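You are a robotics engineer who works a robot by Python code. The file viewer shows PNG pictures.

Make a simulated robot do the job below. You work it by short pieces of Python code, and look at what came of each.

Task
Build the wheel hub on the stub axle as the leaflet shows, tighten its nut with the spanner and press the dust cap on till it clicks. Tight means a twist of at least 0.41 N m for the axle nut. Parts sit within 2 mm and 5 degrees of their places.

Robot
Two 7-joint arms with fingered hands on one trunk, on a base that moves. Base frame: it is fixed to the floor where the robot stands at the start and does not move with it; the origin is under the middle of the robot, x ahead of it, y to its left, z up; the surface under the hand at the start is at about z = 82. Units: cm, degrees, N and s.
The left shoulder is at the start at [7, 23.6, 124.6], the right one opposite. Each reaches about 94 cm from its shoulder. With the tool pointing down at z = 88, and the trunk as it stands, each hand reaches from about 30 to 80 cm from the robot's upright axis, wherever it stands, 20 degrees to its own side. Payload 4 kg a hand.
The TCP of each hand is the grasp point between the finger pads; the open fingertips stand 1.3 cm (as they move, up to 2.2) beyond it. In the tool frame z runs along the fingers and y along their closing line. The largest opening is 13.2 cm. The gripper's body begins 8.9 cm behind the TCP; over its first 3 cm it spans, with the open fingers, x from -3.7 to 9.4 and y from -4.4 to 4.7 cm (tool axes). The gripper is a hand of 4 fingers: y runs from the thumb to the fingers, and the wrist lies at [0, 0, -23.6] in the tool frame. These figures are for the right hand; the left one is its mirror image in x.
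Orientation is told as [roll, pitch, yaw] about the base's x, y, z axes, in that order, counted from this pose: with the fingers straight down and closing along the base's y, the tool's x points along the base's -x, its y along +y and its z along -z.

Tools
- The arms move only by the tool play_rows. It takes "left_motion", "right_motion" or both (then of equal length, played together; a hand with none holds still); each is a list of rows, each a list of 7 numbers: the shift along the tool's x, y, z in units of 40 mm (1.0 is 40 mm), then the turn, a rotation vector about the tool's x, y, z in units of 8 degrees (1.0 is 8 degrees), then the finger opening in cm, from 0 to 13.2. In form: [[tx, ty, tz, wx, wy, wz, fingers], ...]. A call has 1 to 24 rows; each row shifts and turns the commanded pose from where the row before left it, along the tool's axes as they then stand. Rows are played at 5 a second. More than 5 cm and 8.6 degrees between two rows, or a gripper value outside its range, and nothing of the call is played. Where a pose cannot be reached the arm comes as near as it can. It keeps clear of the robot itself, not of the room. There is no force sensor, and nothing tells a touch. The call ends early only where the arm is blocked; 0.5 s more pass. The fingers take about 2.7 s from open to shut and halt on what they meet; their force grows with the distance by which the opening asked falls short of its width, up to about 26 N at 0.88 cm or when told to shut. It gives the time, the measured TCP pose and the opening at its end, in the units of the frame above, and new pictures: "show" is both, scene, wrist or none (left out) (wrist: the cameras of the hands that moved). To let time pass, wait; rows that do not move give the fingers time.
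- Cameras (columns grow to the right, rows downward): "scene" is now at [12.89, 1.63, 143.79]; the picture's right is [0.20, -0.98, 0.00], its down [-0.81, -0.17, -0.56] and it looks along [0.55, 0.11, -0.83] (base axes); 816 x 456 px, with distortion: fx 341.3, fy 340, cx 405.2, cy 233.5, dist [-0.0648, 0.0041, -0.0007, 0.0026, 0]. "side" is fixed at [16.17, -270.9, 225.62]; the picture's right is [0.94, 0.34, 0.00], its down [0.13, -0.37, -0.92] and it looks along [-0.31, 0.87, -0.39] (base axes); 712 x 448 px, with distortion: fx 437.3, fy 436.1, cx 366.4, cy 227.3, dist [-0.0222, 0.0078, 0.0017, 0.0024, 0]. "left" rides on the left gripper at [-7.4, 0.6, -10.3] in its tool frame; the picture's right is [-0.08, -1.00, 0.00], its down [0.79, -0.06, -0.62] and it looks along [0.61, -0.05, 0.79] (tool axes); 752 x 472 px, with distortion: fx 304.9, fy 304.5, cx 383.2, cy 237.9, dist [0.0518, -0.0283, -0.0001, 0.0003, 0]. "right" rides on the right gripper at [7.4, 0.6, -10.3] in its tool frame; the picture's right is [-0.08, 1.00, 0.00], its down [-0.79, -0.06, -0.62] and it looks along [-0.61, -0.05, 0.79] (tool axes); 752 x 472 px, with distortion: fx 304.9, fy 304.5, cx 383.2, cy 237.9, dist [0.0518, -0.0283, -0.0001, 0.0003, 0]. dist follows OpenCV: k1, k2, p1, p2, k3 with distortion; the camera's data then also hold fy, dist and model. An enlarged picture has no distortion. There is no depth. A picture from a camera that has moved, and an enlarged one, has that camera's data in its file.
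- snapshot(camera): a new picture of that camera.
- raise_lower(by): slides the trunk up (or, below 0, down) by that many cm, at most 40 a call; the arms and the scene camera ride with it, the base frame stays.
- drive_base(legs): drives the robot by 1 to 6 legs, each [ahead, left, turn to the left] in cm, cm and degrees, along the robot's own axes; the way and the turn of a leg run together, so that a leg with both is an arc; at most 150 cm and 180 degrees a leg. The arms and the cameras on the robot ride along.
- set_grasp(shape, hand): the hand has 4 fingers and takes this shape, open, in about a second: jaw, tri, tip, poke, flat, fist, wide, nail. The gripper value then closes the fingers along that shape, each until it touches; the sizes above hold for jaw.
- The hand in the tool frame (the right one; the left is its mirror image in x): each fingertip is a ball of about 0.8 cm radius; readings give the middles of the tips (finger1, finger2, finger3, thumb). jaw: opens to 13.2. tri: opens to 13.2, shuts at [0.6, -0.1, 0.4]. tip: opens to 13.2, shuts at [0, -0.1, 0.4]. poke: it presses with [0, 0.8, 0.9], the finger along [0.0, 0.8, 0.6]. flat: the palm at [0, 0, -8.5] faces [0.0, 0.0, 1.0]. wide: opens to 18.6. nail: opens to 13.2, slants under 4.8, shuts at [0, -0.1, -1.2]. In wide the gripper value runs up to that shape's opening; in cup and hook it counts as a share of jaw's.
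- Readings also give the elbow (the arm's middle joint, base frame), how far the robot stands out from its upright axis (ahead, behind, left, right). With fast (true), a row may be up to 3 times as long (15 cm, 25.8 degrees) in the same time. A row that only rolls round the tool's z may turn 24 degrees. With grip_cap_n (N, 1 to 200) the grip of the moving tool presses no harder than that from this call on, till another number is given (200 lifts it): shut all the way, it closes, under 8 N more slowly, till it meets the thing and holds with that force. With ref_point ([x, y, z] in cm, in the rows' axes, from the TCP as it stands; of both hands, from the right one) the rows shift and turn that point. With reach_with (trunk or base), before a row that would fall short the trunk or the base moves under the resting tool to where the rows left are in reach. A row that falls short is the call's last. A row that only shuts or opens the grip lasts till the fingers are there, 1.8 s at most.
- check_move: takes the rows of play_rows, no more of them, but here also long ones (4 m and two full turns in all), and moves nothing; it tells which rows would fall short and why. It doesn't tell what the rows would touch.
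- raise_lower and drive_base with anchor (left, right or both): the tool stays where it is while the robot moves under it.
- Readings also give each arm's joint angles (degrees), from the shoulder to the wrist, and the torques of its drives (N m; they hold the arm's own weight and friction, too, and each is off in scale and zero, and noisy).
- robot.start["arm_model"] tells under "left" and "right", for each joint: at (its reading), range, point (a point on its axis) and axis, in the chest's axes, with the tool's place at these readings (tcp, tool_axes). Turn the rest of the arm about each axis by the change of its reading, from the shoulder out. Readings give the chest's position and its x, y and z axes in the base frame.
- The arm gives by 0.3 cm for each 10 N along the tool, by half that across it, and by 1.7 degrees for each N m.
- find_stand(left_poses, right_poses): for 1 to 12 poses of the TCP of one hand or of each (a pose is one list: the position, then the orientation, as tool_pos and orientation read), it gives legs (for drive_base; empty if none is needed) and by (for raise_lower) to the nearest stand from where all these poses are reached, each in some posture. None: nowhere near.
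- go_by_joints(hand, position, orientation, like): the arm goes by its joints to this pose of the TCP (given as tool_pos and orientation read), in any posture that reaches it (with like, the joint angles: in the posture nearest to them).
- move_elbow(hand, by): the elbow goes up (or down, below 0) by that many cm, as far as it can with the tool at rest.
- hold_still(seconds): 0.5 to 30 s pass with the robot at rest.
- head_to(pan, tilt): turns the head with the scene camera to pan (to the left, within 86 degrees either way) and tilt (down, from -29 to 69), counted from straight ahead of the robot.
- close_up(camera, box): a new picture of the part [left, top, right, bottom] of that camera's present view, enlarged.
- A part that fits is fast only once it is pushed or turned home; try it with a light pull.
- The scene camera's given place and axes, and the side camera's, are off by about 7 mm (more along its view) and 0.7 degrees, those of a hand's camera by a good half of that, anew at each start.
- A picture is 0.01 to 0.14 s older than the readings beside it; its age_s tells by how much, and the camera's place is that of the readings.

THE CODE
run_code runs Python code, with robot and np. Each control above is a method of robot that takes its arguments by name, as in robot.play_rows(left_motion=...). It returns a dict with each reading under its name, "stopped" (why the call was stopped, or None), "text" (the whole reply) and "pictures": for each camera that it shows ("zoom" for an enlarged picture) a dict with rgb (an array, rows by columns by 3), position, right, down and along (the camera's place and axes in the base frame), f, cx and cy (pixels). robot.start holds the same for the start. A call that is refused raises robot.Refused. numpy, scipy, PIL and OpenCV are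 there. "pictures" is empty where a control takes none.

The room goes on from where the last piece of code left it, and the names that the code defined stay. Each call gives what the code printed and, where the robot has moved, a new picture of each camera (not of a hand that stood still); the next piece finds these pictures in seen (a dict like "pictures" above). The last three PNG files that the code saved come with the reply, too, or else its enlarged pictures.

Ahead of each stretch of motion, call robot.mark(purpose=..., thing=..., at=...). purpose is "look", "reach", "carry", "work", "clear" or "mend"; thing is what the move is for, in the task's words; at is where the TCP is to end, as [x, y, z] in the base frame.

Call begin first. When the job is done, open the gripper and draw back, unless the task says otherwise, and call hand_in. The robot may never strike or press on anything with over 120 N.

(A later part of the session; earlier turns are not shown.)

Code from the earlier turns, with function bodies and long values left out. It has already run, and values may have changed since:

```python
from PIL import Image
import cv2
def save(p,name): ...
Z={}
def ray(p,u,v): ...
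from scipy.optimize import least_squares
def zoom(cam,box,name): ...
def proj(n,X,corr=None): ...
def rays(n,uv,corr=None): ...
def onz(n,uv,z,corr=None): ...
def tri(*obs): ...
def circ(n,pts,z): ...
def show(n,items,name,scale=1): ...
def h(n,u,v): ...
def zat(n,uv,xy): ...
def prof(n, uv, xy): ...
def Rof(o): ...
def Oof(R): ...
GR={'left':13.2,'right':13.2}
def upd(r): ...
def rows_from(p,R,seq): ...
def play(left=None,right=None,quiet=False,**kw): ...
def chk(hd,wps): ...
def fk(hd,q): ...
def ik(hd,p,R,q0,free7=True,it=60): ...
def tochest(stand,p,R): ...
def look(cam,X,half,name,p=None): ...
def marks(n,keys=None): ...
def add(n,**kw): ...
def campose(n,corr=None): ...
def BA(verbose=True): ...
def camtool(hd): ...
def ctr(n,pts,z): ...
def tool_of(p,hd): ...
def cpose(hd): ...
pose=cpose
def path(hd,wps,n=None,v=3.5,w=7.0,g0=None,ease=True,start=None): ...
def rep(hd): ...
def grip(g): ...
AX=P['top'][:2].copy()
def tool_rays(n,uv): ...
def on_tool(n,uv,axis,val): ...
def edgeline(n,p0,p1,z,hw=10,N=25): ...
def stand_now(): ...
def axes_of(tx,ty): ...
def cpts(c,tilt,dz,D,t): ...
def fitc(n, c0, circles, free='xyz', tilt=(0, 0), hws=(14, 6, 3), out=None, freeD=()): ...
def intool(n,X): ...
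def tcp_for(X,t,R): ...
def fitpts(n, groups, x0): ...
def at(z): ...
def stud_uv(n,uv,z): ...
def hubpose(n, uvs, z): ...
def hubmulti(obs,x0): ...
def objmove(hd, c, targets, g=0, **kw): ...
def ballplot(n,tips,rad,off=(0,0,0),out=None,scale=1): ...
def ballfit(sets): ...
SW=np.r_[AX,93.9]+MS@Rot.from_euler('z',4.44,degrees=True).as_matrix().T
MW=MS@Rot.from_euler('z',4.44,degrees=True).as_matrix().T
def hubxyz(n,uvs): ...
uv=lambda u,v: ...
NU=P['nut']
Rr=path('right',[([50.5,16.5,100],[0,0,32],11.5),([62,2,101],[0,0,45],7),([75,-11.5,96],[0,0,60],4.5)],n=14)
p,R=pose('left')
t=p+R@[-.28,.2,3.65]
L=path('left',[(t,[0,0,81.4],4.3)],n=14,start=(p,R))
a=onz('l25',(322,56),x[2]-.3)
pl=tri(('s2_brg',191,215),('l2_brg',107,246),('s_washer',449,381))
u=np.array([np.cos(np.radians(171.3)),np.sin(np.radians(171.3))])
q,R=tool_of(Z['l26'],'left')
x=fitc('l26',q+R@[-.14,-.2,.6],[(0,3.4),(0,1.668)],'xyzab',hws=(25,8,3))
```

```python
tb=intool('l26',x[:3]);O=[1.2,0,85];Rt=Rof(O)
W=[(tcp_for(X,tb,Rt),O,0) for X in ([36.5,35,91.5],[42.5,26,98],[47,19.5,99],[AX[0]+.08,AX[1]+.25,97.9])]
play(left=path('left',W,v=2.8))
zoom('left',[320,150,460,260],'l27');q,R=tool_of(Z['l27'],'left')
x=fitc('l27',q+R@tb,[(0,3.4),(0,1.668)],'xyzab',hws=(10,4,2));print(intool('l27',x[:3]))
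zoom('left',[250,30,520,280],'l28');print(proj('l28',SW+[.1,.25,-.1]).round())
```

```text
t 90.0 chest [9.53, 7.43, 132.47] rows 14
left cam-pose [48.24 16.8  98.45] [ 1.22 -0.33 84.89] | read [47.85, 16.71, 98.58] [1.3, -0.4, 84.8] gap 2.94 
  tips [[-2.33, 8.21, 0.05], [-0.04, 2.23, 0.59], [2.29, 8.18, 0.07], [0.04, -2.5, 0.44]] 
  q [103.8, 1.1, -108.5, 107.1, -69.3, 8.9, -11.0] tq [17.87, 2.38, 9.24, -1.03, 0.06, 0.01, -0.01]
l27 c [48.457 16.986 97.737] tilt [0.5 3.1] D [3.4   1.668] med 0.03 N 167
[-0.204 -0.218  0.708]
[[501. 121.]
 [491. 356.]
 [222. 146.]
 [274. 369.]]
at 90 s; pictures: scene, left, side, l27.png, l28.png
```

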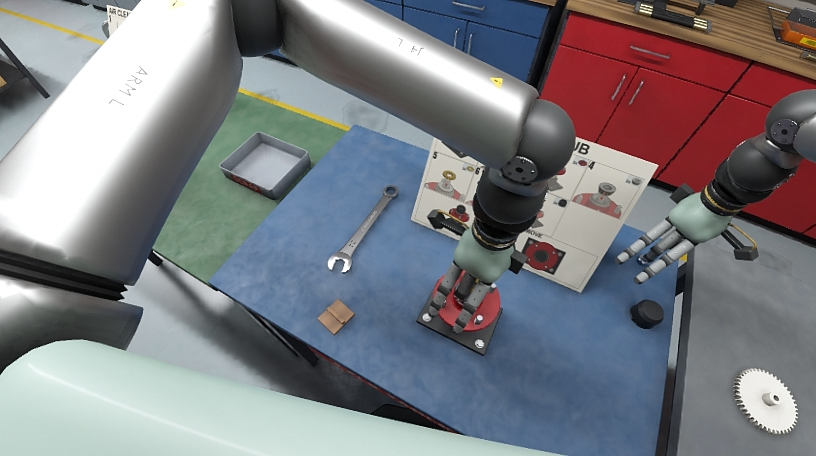

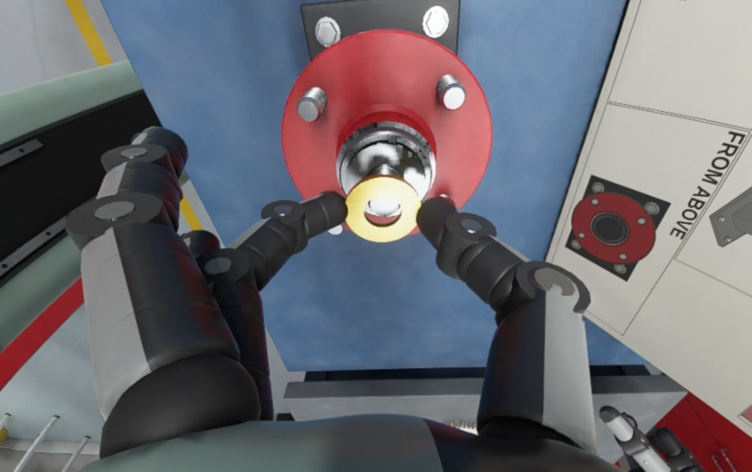

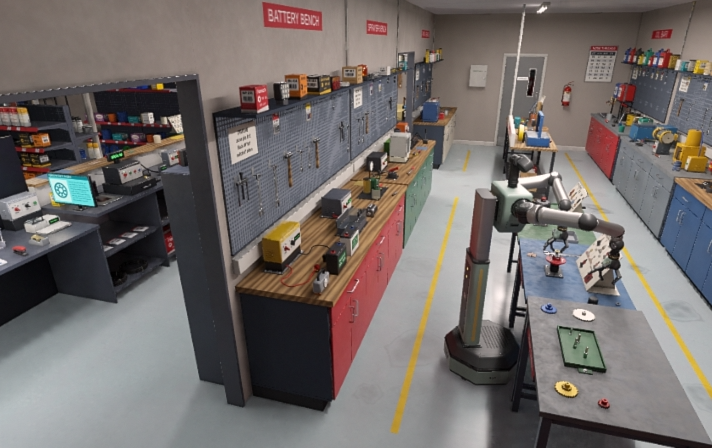

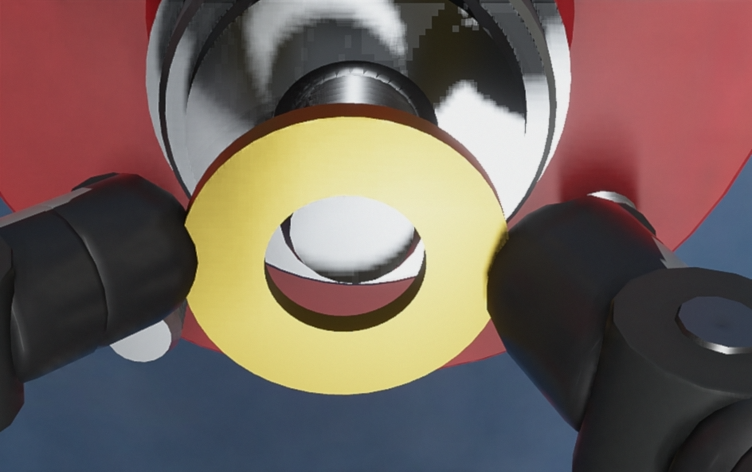

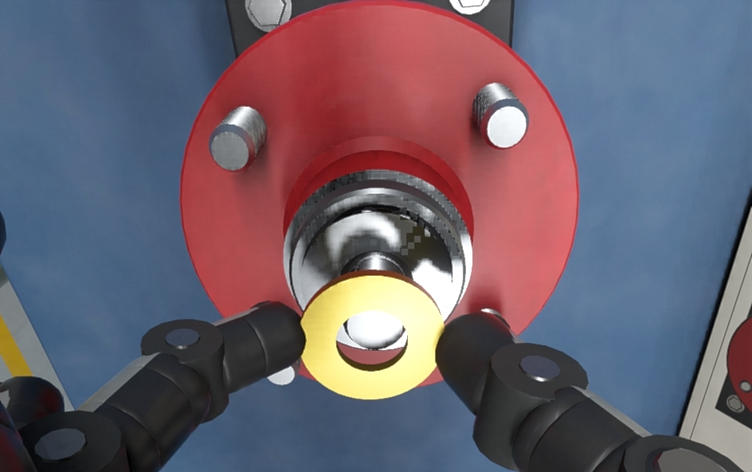

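```python
U=[stud_uv('l28',u,93.9)[0] for u in ((507,127),(229,151))]
s=least_squares(lambda y:(proj('l28',y+MW[[0,2]])-U).ravel(),np.r_[AX,93.9]);xh=s.x;print(xh,s.fun)
xa=fitc('l27',[xh[0],xh[1],xh[2]+3.21],[(0,1.333,[(190,350)])],'xy',hws=(6,3),out='a.png')
print('offset',xa[:2]-x[:2],'washer top above tip',x[2]-xa[2])
```

```text
[48.53635328 16.94507705 93.73786874] [-0.0092487  -0.10490277  0.00955196  0.10834246]
l27 c [48.512 16.922 96.948] tilt [0. 0.] D [1.333] med 0.49 N 40
offset [ 0.0555564  -0.06433691] washer top above tip 0.7888591256532607
at 90 s; pictures: a.png
```

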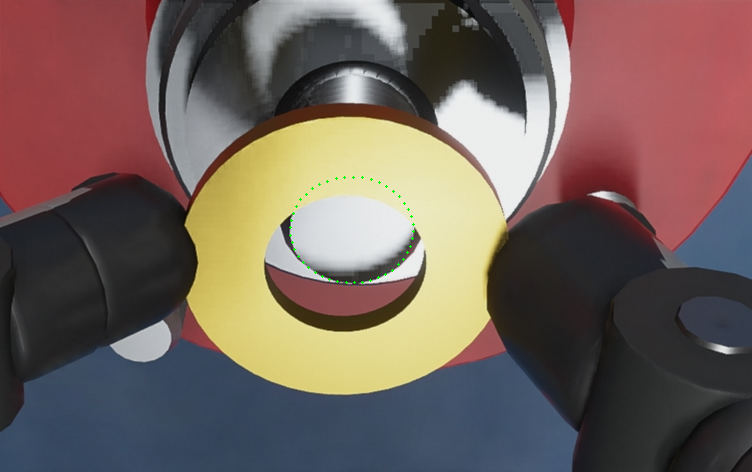

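```python
c=x[:3].copy();tx,ty=xa[0]+.01,xa[1]+.01;rv=[-.8,-3.0,0]
play(left=objmove('left',c,[([tx,ty,c[2]-.25],rv),([tx,ty,c[2]-.7],rv)],n=4,ease=False))
zoom('left',[320,150,460,260],'l29');q,R=tool_of(Z['l29'],'left')
x=fitc('l29',q+R@intool('l27',c),[(0,3.4),(0,1.668)],'xyzab',hws=(10,4,2));print(intool('l29',x[:3]))
zoom('left',[250,30,520,280],'l30');U=[stud_uv('l30',u,93.9)[0] for u in proj('l30',np.r_[x[:2],93.75]+MW[[0,2]])]
s=least_squares(lambda y:(proj('l30',y+MW[[0,2]])-U).ravel(),np.r_[AX,93.9]);xh=s.x;print(xh,s.fun,'offset',xh[:2]-x[:2],'above tip',x[2]-xh[2]-3.21)
```

```text
t 91.4 chest [9.51, 7.42, 132.47] rows 4
left cam-pose [48.23 16.78 97.85] [-1.53  0.31 84.87] | read [48.13, 16.56, 97.91] [-1.6, 0.3, 84.8] gap 3.06 
  tips [[-2.35, 8.29, 0.04], [-0.06, 2.34, 0.48], [2.3, 8.33, 0.03], [-0.02, -2.46, 0.25]] 
  q [103.1, 2.1, -108.9, 109.3, -67.9, 4.8, -9.8] tq [16.96, 1.54, 8.97, -1.63, 0.17, -0.11, -0.09]
l29 c [48.444 16.972 97.172] tilt [ 1.2 -0.2] D [3.4   1.668] med 0.04 N 168
[-0.215 -0.173  0.682]
[48.402029   16.99126601 93.75367322] [-0.02792674 -0.27557232  0.02837846  0.28002984] offset [-0.04240831  0.0194263 ] above tip 0.20784493606013488
at 91 s; pictures: scene, left, side, l29.png, l30.png
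```

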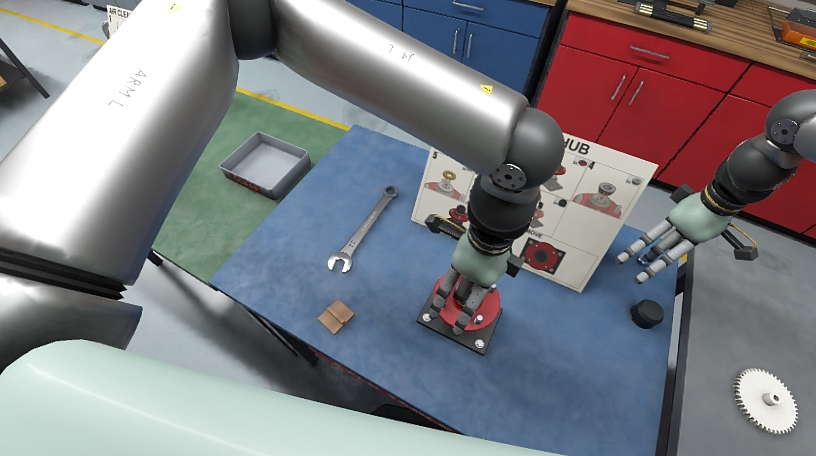

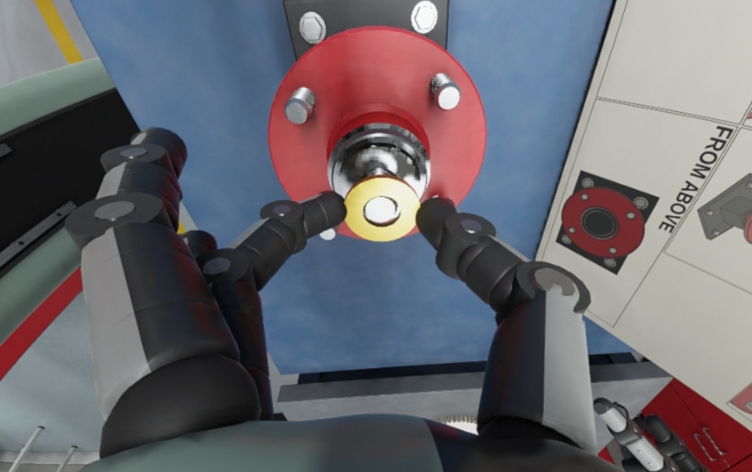

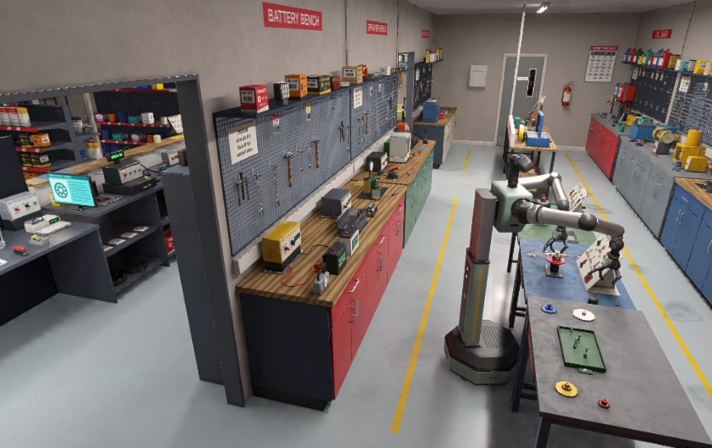

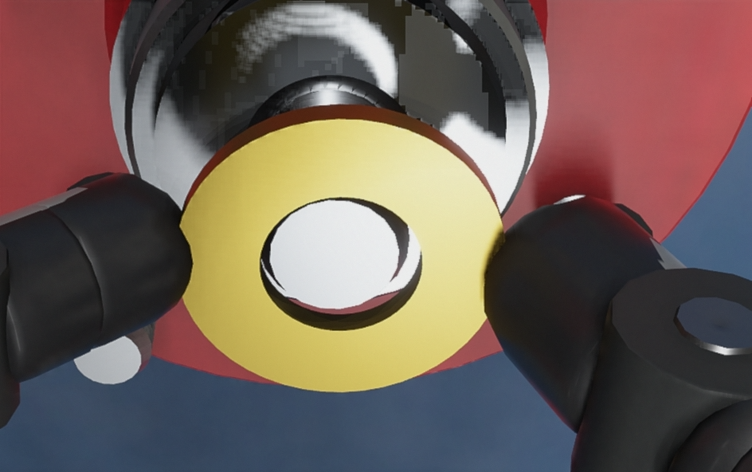

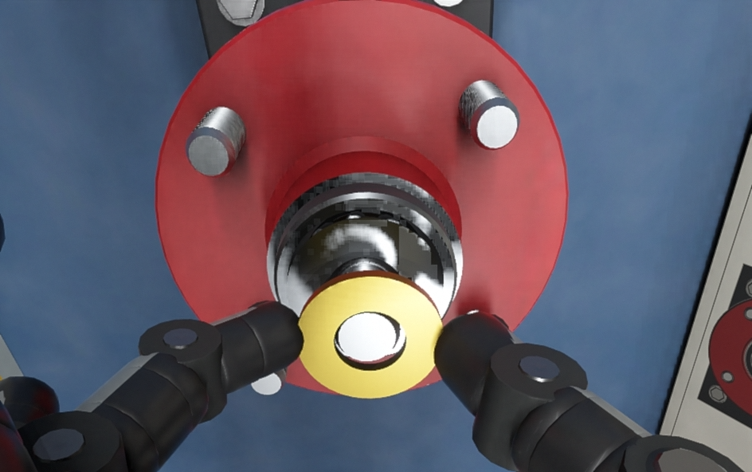

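```python
p,R=pose('left');tb=intool('l29',x[:3])
play(left=rows_from(p,R,[(p+[-.05,.02,-k],R,0) for k in (.15,.35,.6,.9,1.15,1.35)]))
zoom('left',[320,150,460,260],'l31');q,R=tool_of(Z['l31'],'left')
x=fitc('l31',q+R@tb,[(0,3.4,[(20,160),(200,340)]),(0,1.668,[(-10,190)])],'xyzab',hws=(14,5,2));print(intool('l31',x[:3]))
look('side',[48,17,96],3,'side29');
```

```text
t 92.9 chest [9.53, 7.42, 132.47] rows 6
left cam-pose [48.18 16.78 96.44] [-1.720e+00  2.000e-02  8.488e+01] | read [47.92, 16.73, 96.49] [-1.7, 0.1, 84.9] gap 3.06 
  tips [[-2.36, 9.01, -0.25], [-0.06, 2.34, 0.48], [2.28, 9.01, -0.27], [-0.01, -2.53, 0.4]] 
  q [101.8, 1.6, -110.1, 109.0, -67.3, 2.9, -9.8] tq [16.81, 2.18, 8.82, -0.88, 0.12, -0.08, -0.06]
l31 c [48.389 16.97  95.76 ] tilt [-0.1 -0.7] D [3.4   1.668] med 0.06 N 117
[-0.211 -0.166  0.689]
at 93 s; pictures: scene, left, side, l31.png, side29.png
```

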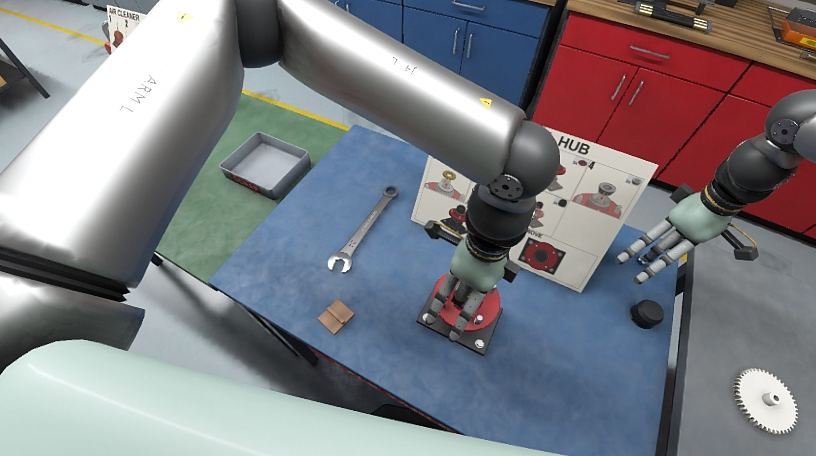

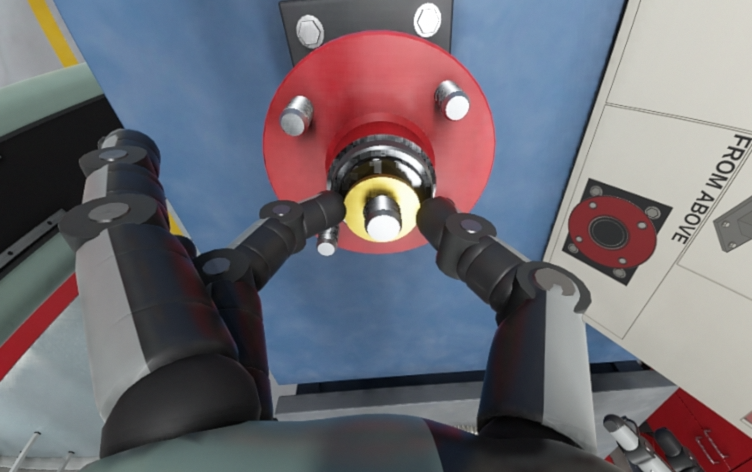

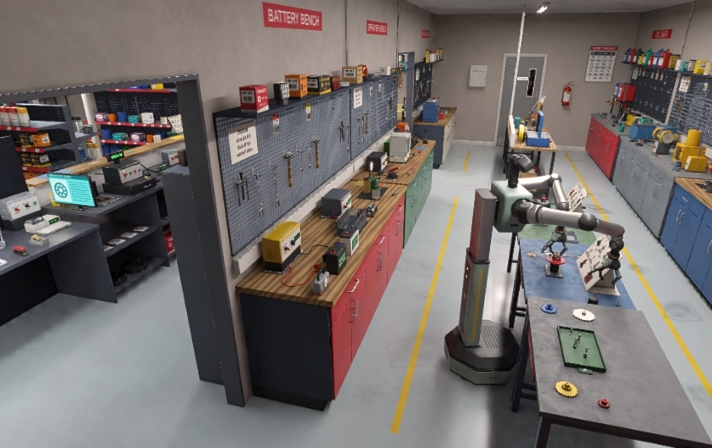

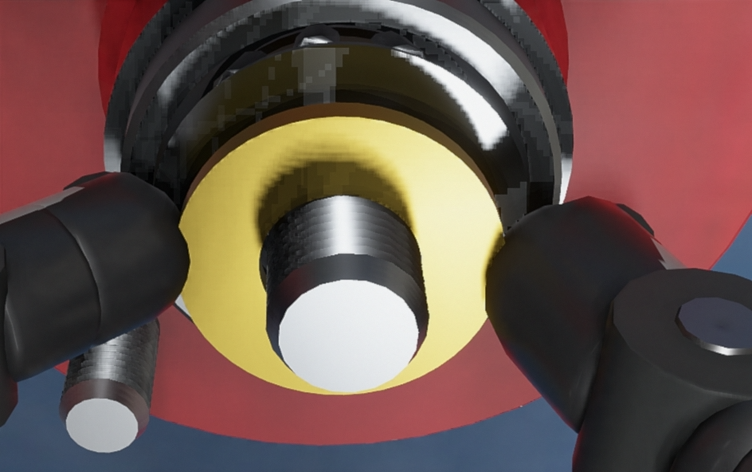

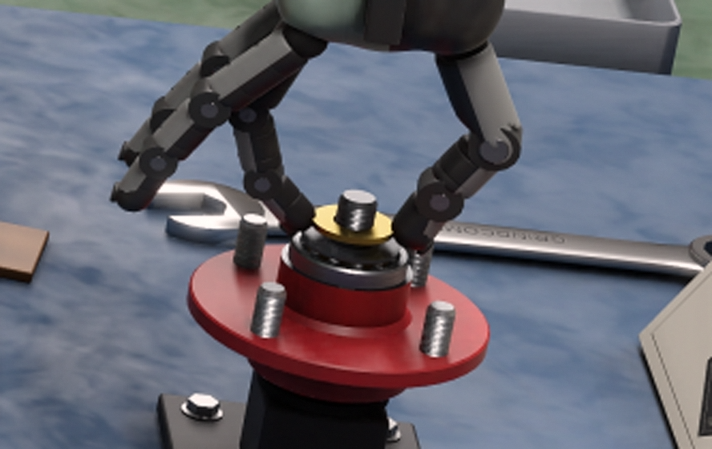

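```python
robot.mark(purpose='clear',thing='washer',at=[48.0,16.75,96.45])
play(left=grip(4.8))
zoom('left',[320,140,460,260],'l32')
xa=fitc('l32',[x[0],x[1],x[2]+1.25],[(0,1.333)],'xyz',hws=(10,4,2))
xw=fitc('l32',[xa[0],xa[1],xa[2]-1.8],[(0,3.4,[(-40,220)])],'xyzab',hws=(10,4,2),out='a.png');print('washer top below tip',xa[2]-xw[2])
look('scene',[57,46.5,82.5],12.5,'s17');zoom('side',[543,243,583,268],'side30');
```

```text
t 94.6 chest [9.53, 7.42, 132.47] rows 1
left cam-pose [48.21 16.82 96.36] [-1.850e+00  1.000e-02  8.498e+01] | read [47.97, 16.75, 96.44] [-1.7, 0.1, 84.9] gap 4.6 
  tips [[-2.24, 10.24, -1.17], [-0.02, 3.22, 0.58], [2.31, 10.02, -1.03], [0.01, -3.33, 0.4]] 
  q [101.8, 1.6, -110.1, 108.9, -67.3, 2.8, -9.8] tq [16.82, 1.56, 9.08, -0.74, 0.03, -0.01, 0.01]
l32 c [48.444 17.048 97.012] tilt [0. 0.] D [1.333] med 0.05 N 90
l32 c [48.446 17.006 95.143] tilt [-0.3  0.1] D [3.4] med 0.04 N 67
washer top below tip 1.8694350055527025
at 95 s; pictures: scene, left, side, a.png, s17.png, side30.png
```

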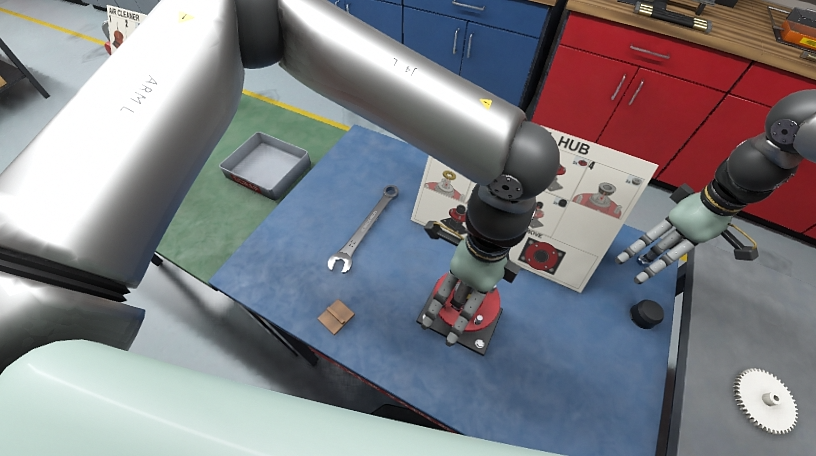

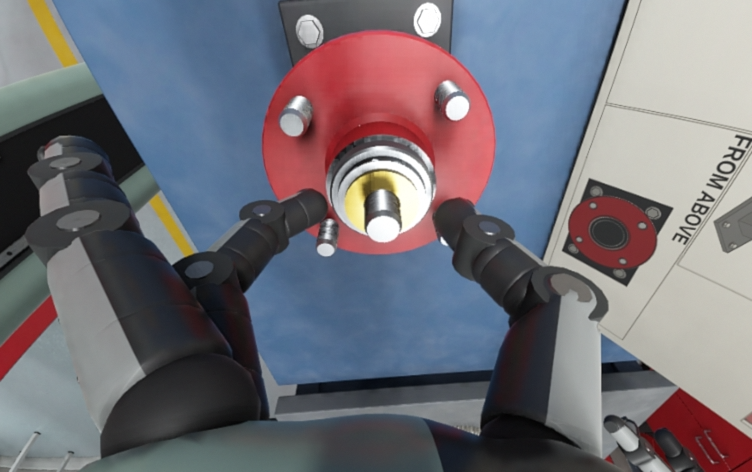

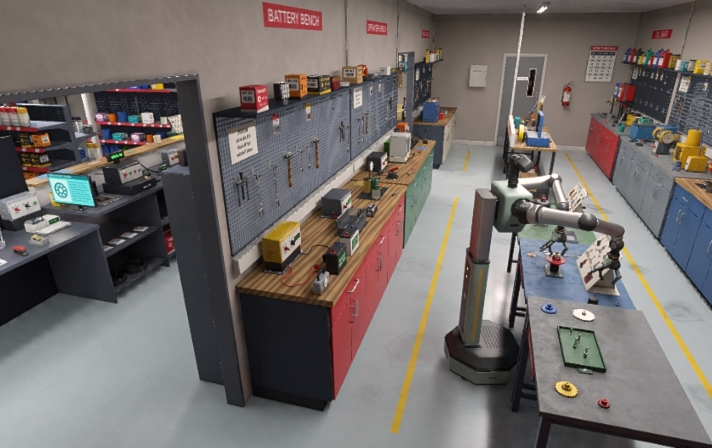

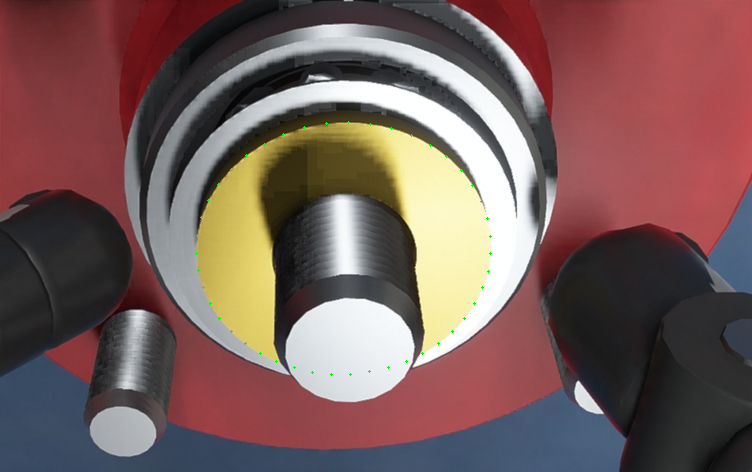

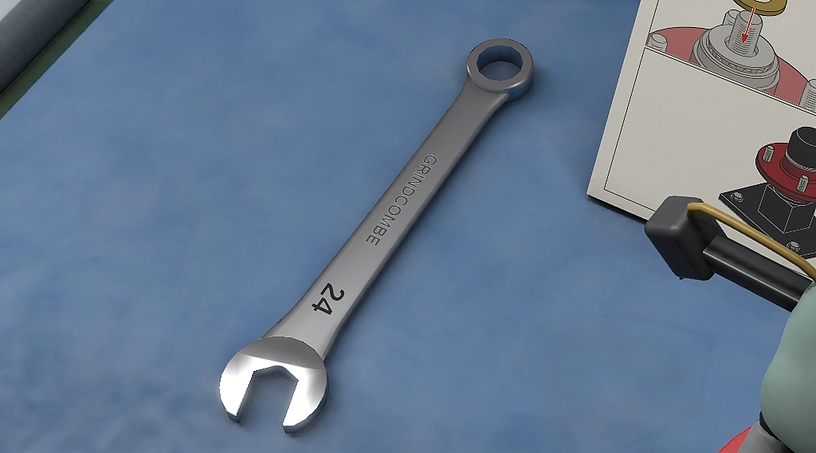

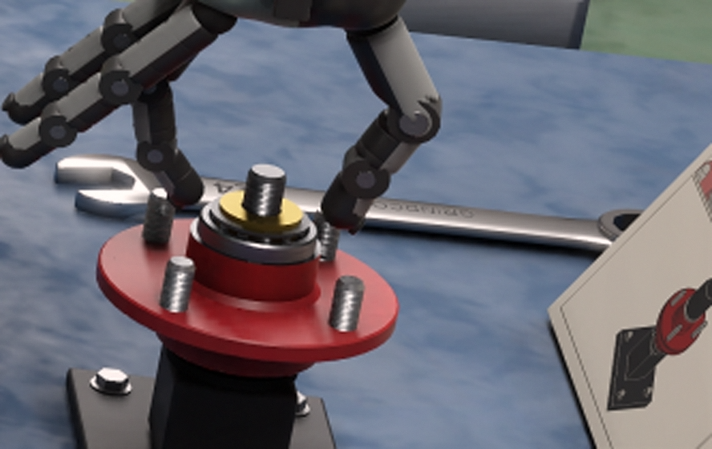

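```python
look('scene',[52,46,82.5],5.5,'s18');look('scene',[66,47.5,82.5],4.5,'s19');zoom('side',[556,247,576,260],'side31')
Image.fromarray(cv2.resize(Z['side2']['rgb'][30:140,130:530].astype(np.uint8),None,fx=3.5,fy=3.5,interpolation=cv2.INTER_CUBIC)).save('a.png')
Image.fromarray(np.vstack([Z['s18']['rgb'],Z['s19']['rgb']]).astype(np.uint8)).save('b.png')
Image.fromarray(cv2.resize(Z['side31']['rgb'].astype(np.uint8),None,fx=2,fy=2,interpolation=cv2.INTER_CUBIC)).save('c.png')
```

```text
at 95 s; pictures: a.png, b.png, c.png
```

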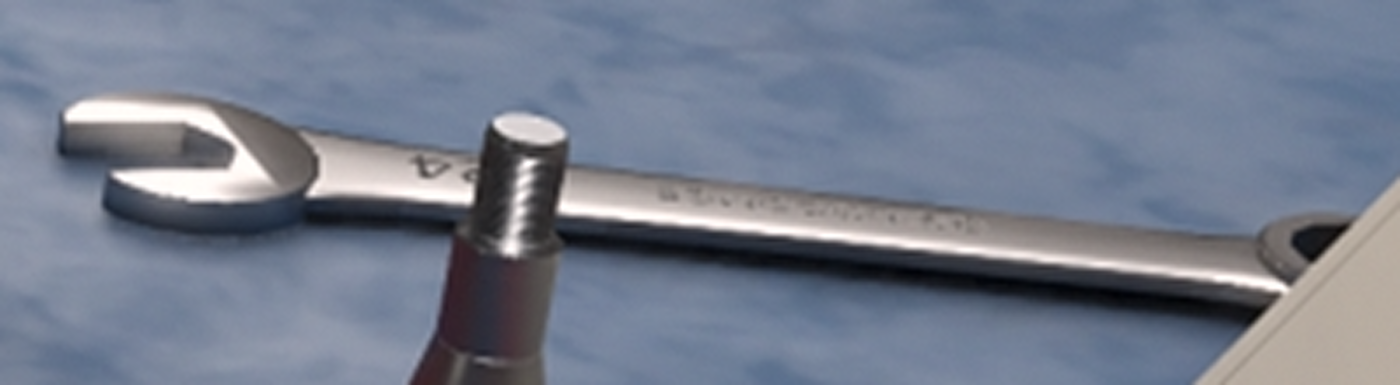

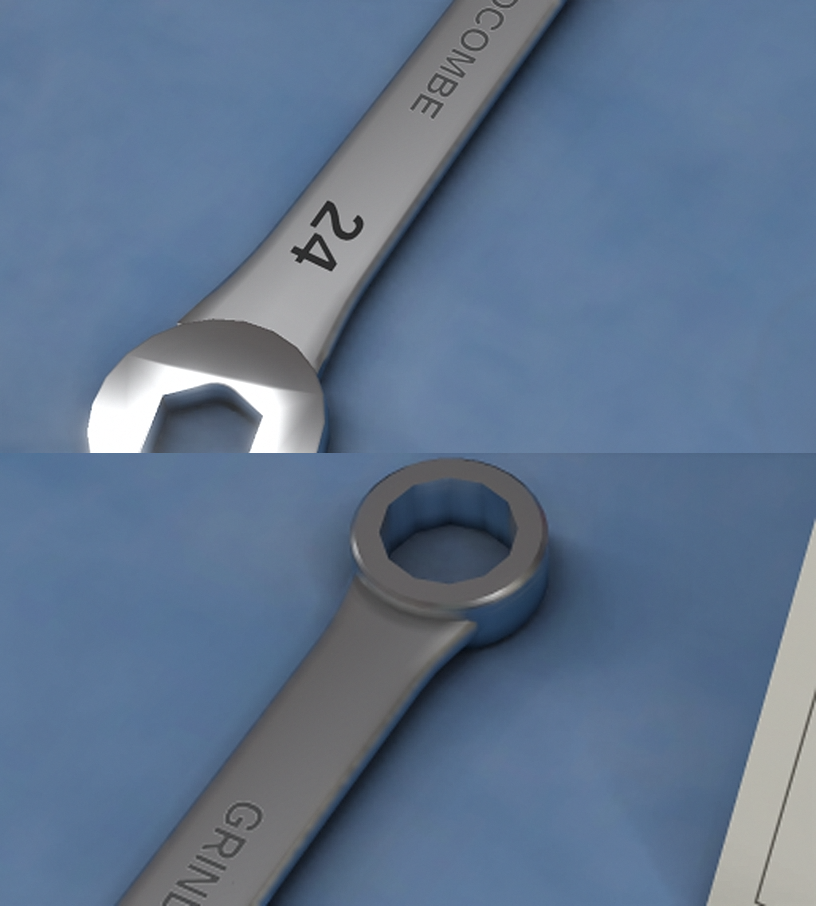

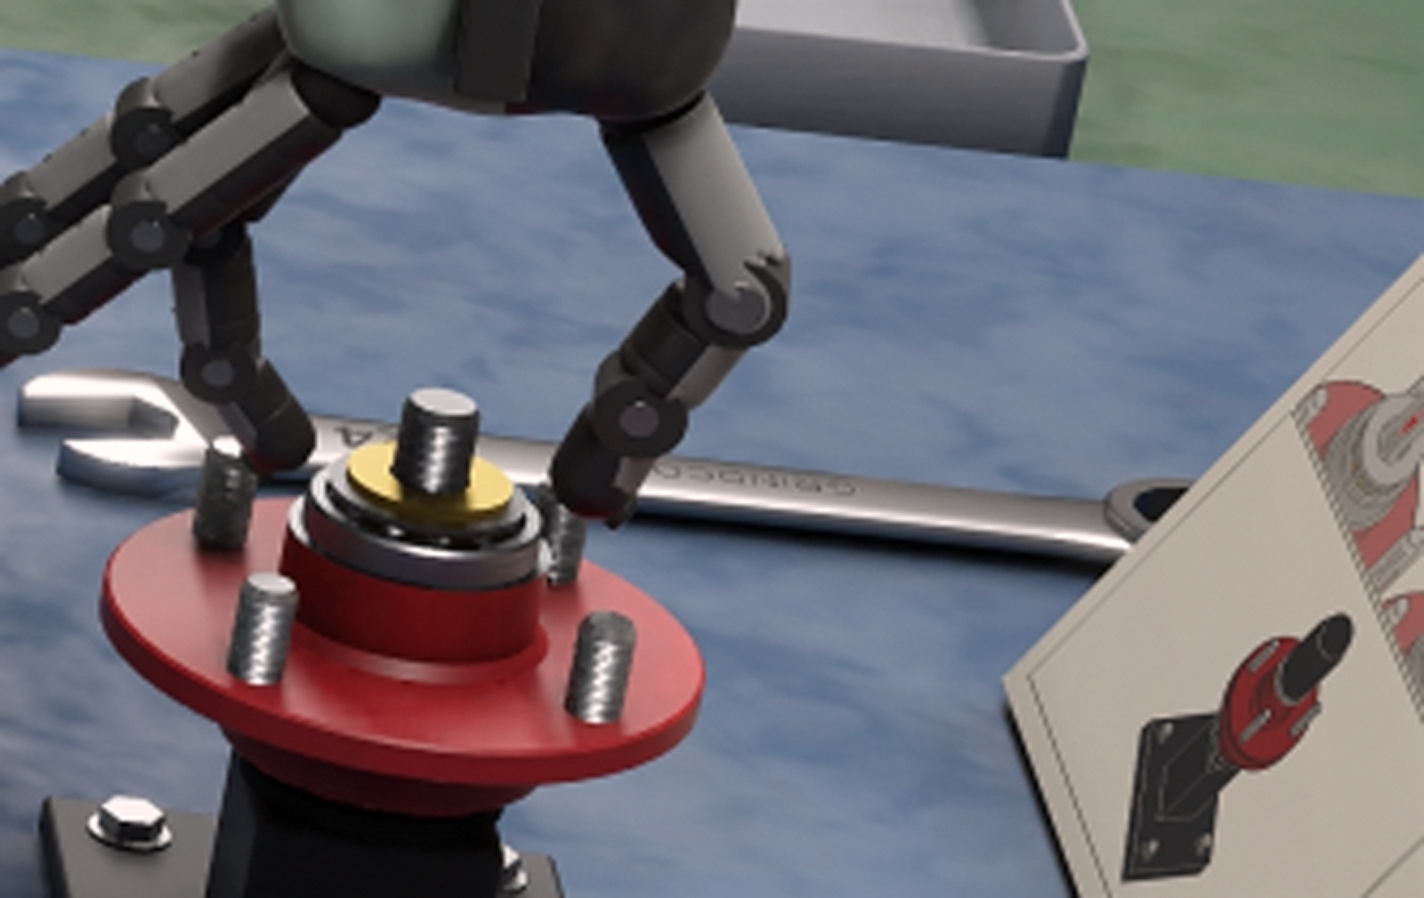

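```python
print('G',tri(('s19',241,363),h('side31',845,488)))
def a2(u,v): return ('side2',130+(u+.5)/3.5-.5,30+(v+.5)/3.5-.5)
print('4',tri(('s18',313,251),a2(434,164)), tri(('s18',313,251),h('side31',355,437)))
print('jaw inner corners',tri(('l_span',261,191),('s18',162,395),a2(184,123)),tri(('l_span',377,152),('s18',262,416),a2(229,170)))
print('jaw tips',tri(('l_span',341,348),('s17',237,414),a2(64,122)),tri(('l_span',457,309),('s17',283,426),a2(107,178)))
print('ring',tri(('s19',447,77),('s_span',470,65)))
for n,pts in (('s18',[(400,54),(499,71),(306,194),(400,238)]),('s19',[(202,340),(305,399),(290,235),(400,285)])): print(onz(n,pts,82.6).round(2))
print('handle near edge side: top,bottom',zat('side2',a2(800,232)[1:],[57.5,45.5]),zat('side2',a2(800,255)[1:],[57.5,45.5]))
```

```text
G (array([60.8 , 47.12, 82.76]), [0.05, 0.05])
4 (array([49.81, 46.4 , 82.74]), [0.05, 0.05]) (array([49.82, 46.45, 82.63]), [0.02, 0.02])
jaw inner corners (array([44.73, 46.93, 82.68]), [0.05, 0.06, 0.01]) (array([45.54, 44.58, 82.76]), [0.07, 0.07, 0.05])
jaw tips (array([42.25, 46.06, 82.72]), [0.02, 0.06, 0.05]) (array([43.07, 43.74, 82.55]), [0.03, 0.03, 0.02])
ring (array([68.45, 47.39, 83.4 ]), [0.05, 0.05])
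[[55.59 48.13 82.6 ]
 [56.49 45.74 82.6 ]
 [51.02 47.59 82.6 ]
 [51.23 44.91 82.6 ]]
[[60.88 48.14 82.6 ]
 [60.78 45.65 82.6 ]
 [63.93 48.18 82.6 ]
 [64.05 45.66 82.6 ]]
handle near edge side: top,bottom [57.27 45.53 82.76] [57.36 45.52 82.22]
at 95 s; pictures: none, as the robot has not moved
```

```python
robot.mark(purpose='clear',thing='washer',at=[48.5,22,100])
upd(robot.set_grasp(shape='nail',hand='left'));GR['left']=13.2
robot.mark(purpose='reach',thing='nut (right hand), spanner (left hand)',at=[NU[0],NU[1],87])
L=path('left',[([48.5,22,99.5],[0,0,76],11.5),([52.5,35,100],[0,0,40],7.5),([56.6,46.7,97],[0,0,4.5],4.0)],n=15)
Rr=path('right',[([NU[0]-.1,NU[1],95],[0,0,60],3.8)],n=15)
print(robot.check_move(left_motion=L,right_motion=Rr)['text'][:100])
play(L,Rr,quiet=True)
r=upd(robot.raise_lower(by=-8));print(r['stopped']);rep('left');rep('right')
zoom('right',[340,130,440,210],'r26');zoom('left',[300,0,470,400],'l33');zoom('left',[330,230,440,330],'l34')
```

```text
every row is in reach
left fingertips at the last pose, as now bent (base frame): [[58.0, 56.9, 98.2
None
left cam-pose [56.67 46.67 88.88] [0.02 0.36 4.68] | read [56.32, 46.56, 88.9] [-0.1, 0.3, 4.6] gap 4.08 
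  tips [[-2.29, 10.25, -1.05], [-0.05, 2.77, -1.05], [2.29, 10.01, -1.06], [0.04, -3.01, -1.2]] 
  q [106.7, 27.1, -126.1, 88.9, -62.0, 15.4, -135.5] tq [20.64, -1.2, 7.99, -2.38, 0.14, -0.1, -0.08]
right cam-pose [ 82.87 -13.69  87.04] [-0.07  0.15 59.83] | read [82.92, -13.78, 86.95] [-0.1, 0.1, 59.9] gap 3.88 
  tips [[2.3, 10.15, -1.13], [-0.07, 2.77, 0.54], [-2.23, 10.21, -1.25], [0.06, -2.91, 0.38]] 
  q [99.7, 44.2, -125.5, 61.9, -67.2, 19.0, -19.5] tq [18.83, -2.99, 6.69, -4.15, 0.15, 0.11, -0.14]
at 101 s; pictures: scene, right, left, side, r26.png, l33.png, l34.png
```

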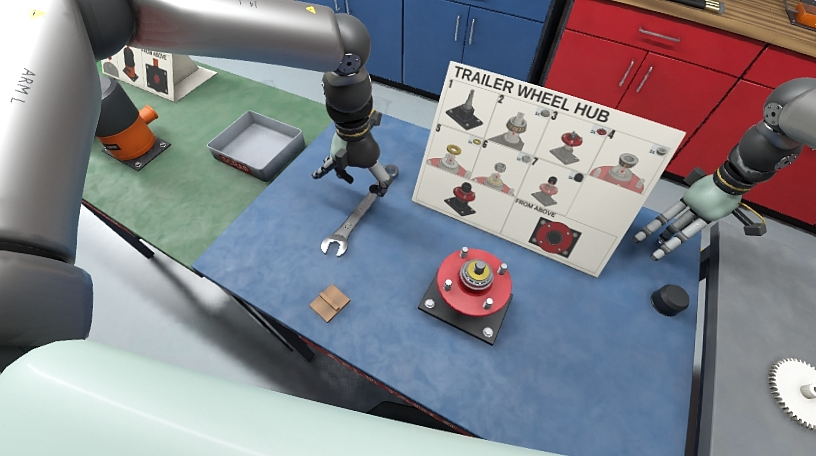

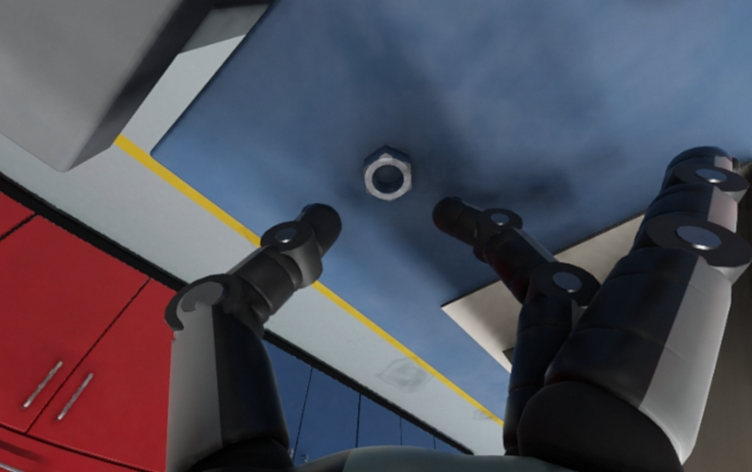

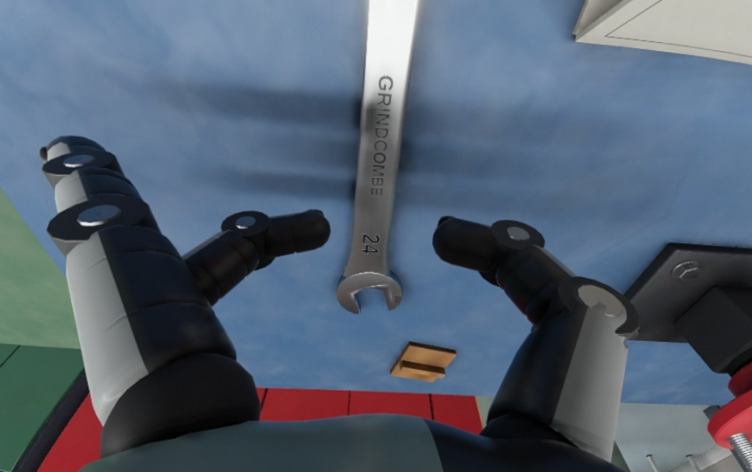

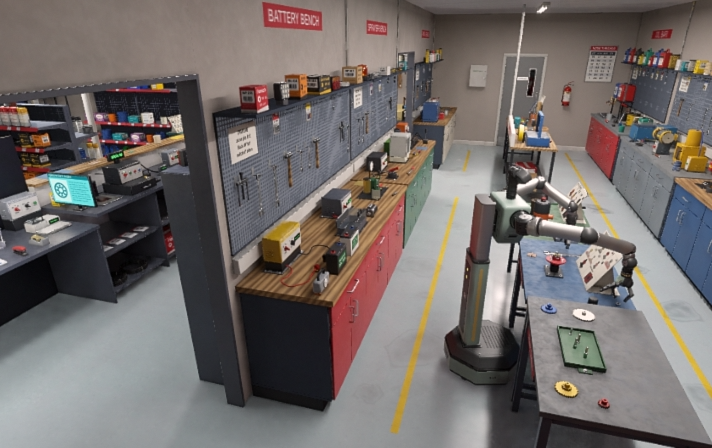

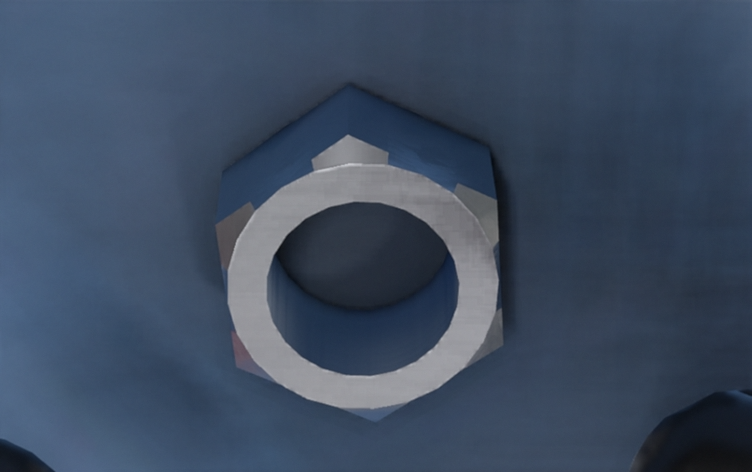

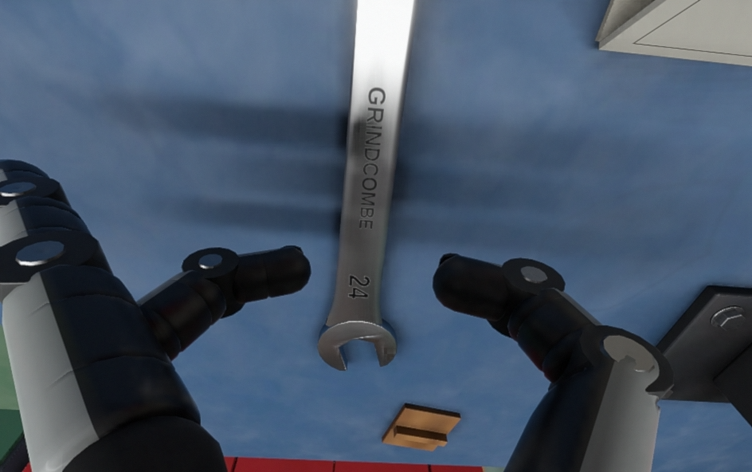

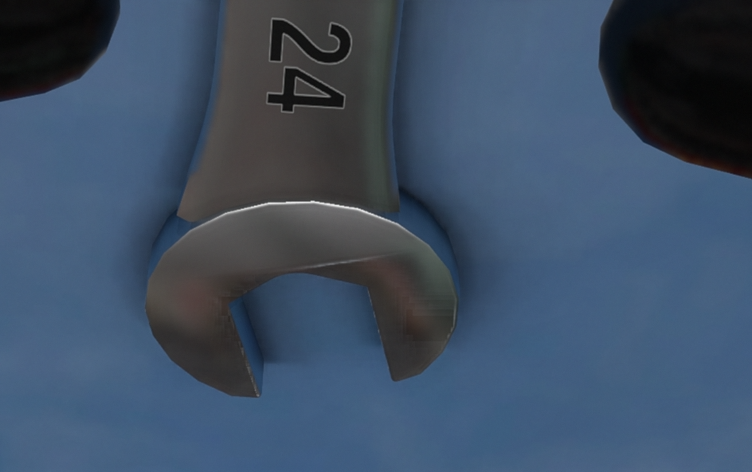

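```python
c,D=circ('r26',[(228,285),(499,285),(362,163),(365,409)],83.25);print(D)
xn=fitc('r26',[*c,83.25],[(0,2.35),(0,1.66)],'xyz',freeD=[1],hws=(5,2));print(intool('r26',xn[:3]))
top=np.array([(348,135),(498,200),(503,347),(375,421),(235,366),(216,221)]);bot=np.array([(351,83),(490,146),(223,173)])
def f(y):
    a=np.radians(y[0]-60*np.arange(6));T=xn[:3]+np.c_[y[1]*np.cos(a),y[1]*np.sin(a),np.full(6,-y[2])];B=T[[0,1,5]].copy();B[:,2]=xn[2]-y[3]
    return np.r_[(proj('r26',T)-top).ravel(),(proj('r26',B)-bot).ravel()]
s=least_squares(f,[240,1.386,.2,1.3]);print(s.x.round(3),np.abs(s.fun).max())
```

```text
2.34
r26 c [ 82.757 -13.669  83.174] tilt [0. 0.] D [2.35  1.666] med 0.17 N 180
[0.029 0.111 3.867]
[2.40354e+02 1.38800e+00 1.05000e-01 1.19100e+00] 2.9525305575874654
at 101 s; pictures: none, as the robot has not moved
```

```python
robot.mark(purpose='reach',thing='nut',at=[82.75,-13.9,83.55])
d=np.array([.23,.06,3.47])/4
play(right=[[*(d*k),0,0,-.5/8*k,g] for k,g in ((.25,3.6),(.35,3.4),(.26,3.3),(.14,3.3))]+grip(0)+grip(0),grip_cap_n=7)
robot.mark(purpose='carry',thing='nut onto the axle',at=[48.3,16.85,98.2])
play(right=[[0,0,-d/4,0,0,0,0] for d in (.3,.5,.5,.3)])
zoom('right',[335,165,435,245],'r27');q,R=tool_of(Z['r27'],'right')
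xn=fitc('r27',q+R@[-.2,.05,.4],[(0,2.35,[(20,160),(200,340)]),(0,1.666)],'xyzab',hws=(25,8,3),out='a.png');print(intool('r27',xn[:3]))
```

```text
t 103.4 chest [9.59, 7.52, 124.83] rows 6
right cam-pose [ 82.89 -13.83  83.52] [1.00e-02 6.00e-02 6.03e+01] | read [82.75, -13.71, 83.45] [0.1, 0.1, 60.4] gap 2.02 
  tips [[2.2, 8.82, -0.11], [0.11, 1.83, 0.48], [-2.22, 8.66, 0.05], [0.02, -1.88, 0.35]] 
  q [95.4, 43.3, -125.2, 59.7, -63.8, 18.6, -19.9] tq [18.79, -2.21, 6.19, -4.15, 0.15, 0.13, -0.18]
t 104.5 chest [9.58, 7.51, 124.83] rows 4
right cam-pose [ 82.76 -13.81  85.22] [-5.000e-02  1.000e-02  6.028e+01] | read [82.7, -13.86, 85.21] [-0.1, 0.0, 60.2] gap 2.02 
  tips [[2.26, 8.64, 0.15], [0.11, 1.83, 0.48], [-2.31, 7.99, 0.3], [0.02, -1.88, 0.35]] 
  q [97.4, 44.3, -124.8, 61.7, -65.6, 18.1, -19.8] tq [18.54, -3.16, 6.18, -4.3, 0.03, 0.23, -0.21]
r27 c [ 82.744 -13.712  84.849] tilt [-0.4 -1.2] D [2.35  1.666] med 0.27 N 156
[-0.078  0.066  0.371]
at 105 s; pictures: scene, right, side, r27.png, a.png
```

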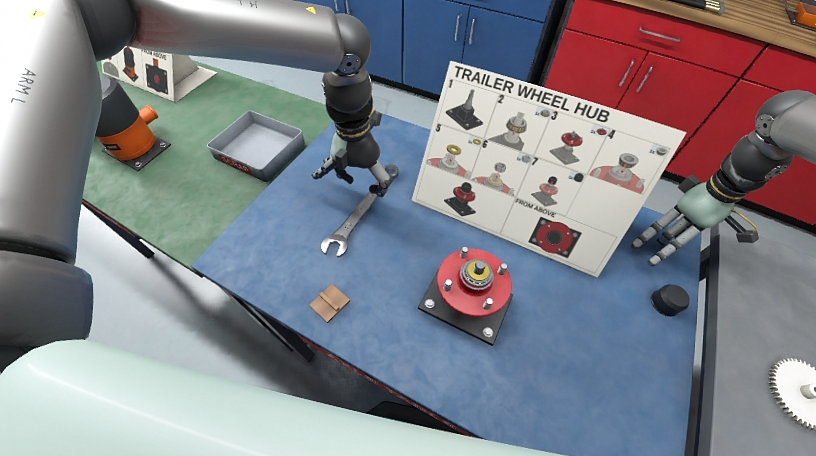

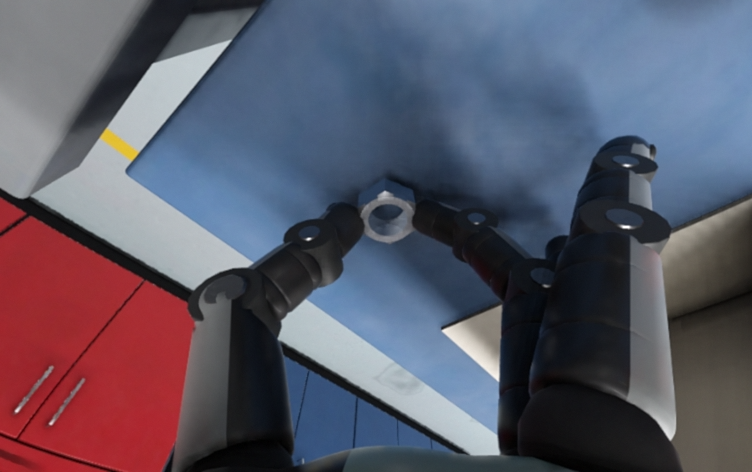

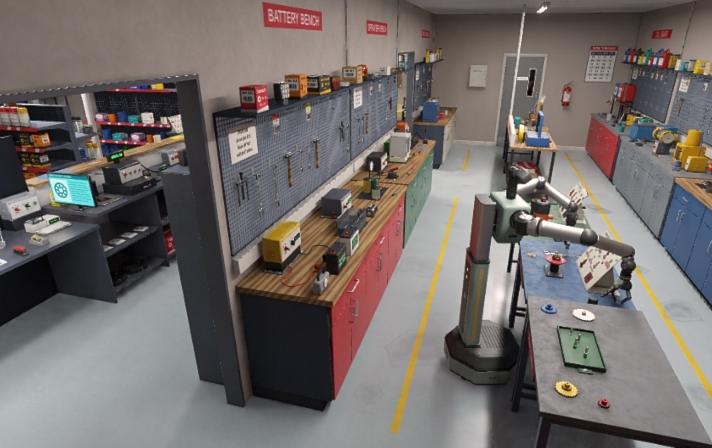

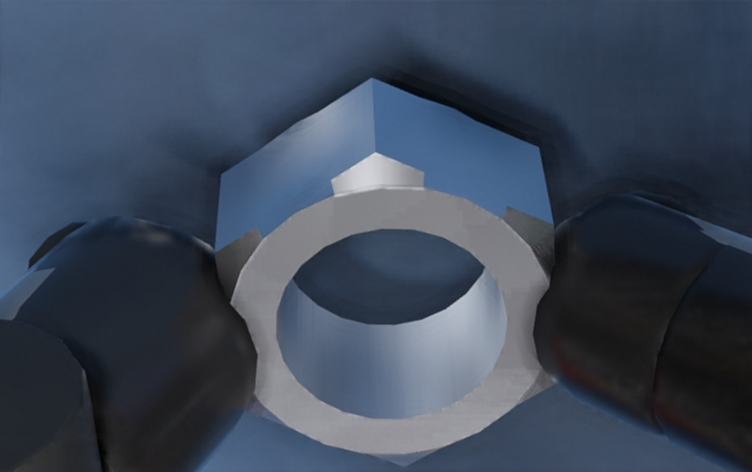

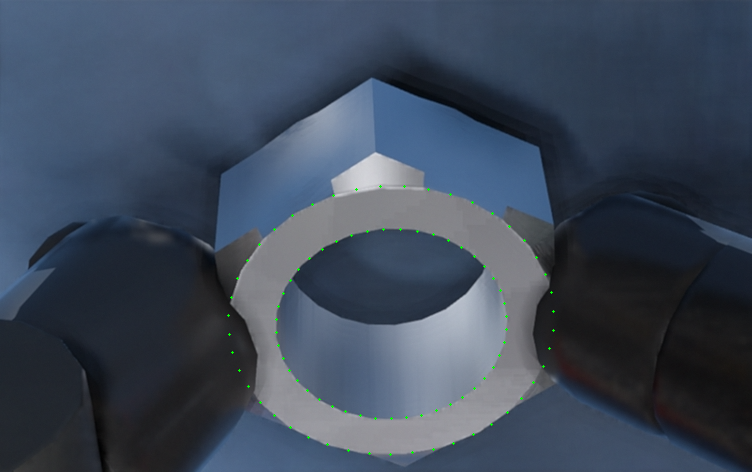

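```python
tn=intool('r27',xn[:3]);tt=tn+[.2,-.07,-.17]
def wp(X,yaw,g=0): return (tcp_for(X,tt,Rof([0,0,yaw])),[0,0,yaw],g)
W=[wp([80.5,-13.5,92],75),wp([68,-5,99.5],150),wp([54,11,100.6],235),wp([AX[0],AX[1],98.8],275)]
rows=path('right',W,v=3.2,w=14)
print(len(rows),np.abs(np.array(rows)).max(0))
try: print(robot.check_move(right_motion=rows)['text'][:200])
except Exception as e: print(e)
print(ik('right',*tochest(stand_now(),W[-1][0],Rof(W[-1][1])),np.array([112,20,-108,120,-72,12,-150.])))
```

```text
20 [7.14577289e-01 7.42401877e-01 7.21422351e-01 3.10523136e-03
 7.00387306e-04 1.63630583e+00 0.00000000e+00]
every row is in reach
right fingertips at the last pose, as now bent (base frame): [[56.5, 19.6, 98.8], [49.9, 16.6, 98.4], [56.3, 14.9, 98.6], [46.3, 16.3, 98.6]]
(array([ 113.77107383,   20.11115474, -105.60025626,  122.57648004,
        -71.99770737,   15.16363369, -152.33707537]), np.float64(4.675658978511787e-05))
at 105 s; pictures: scene, side
```

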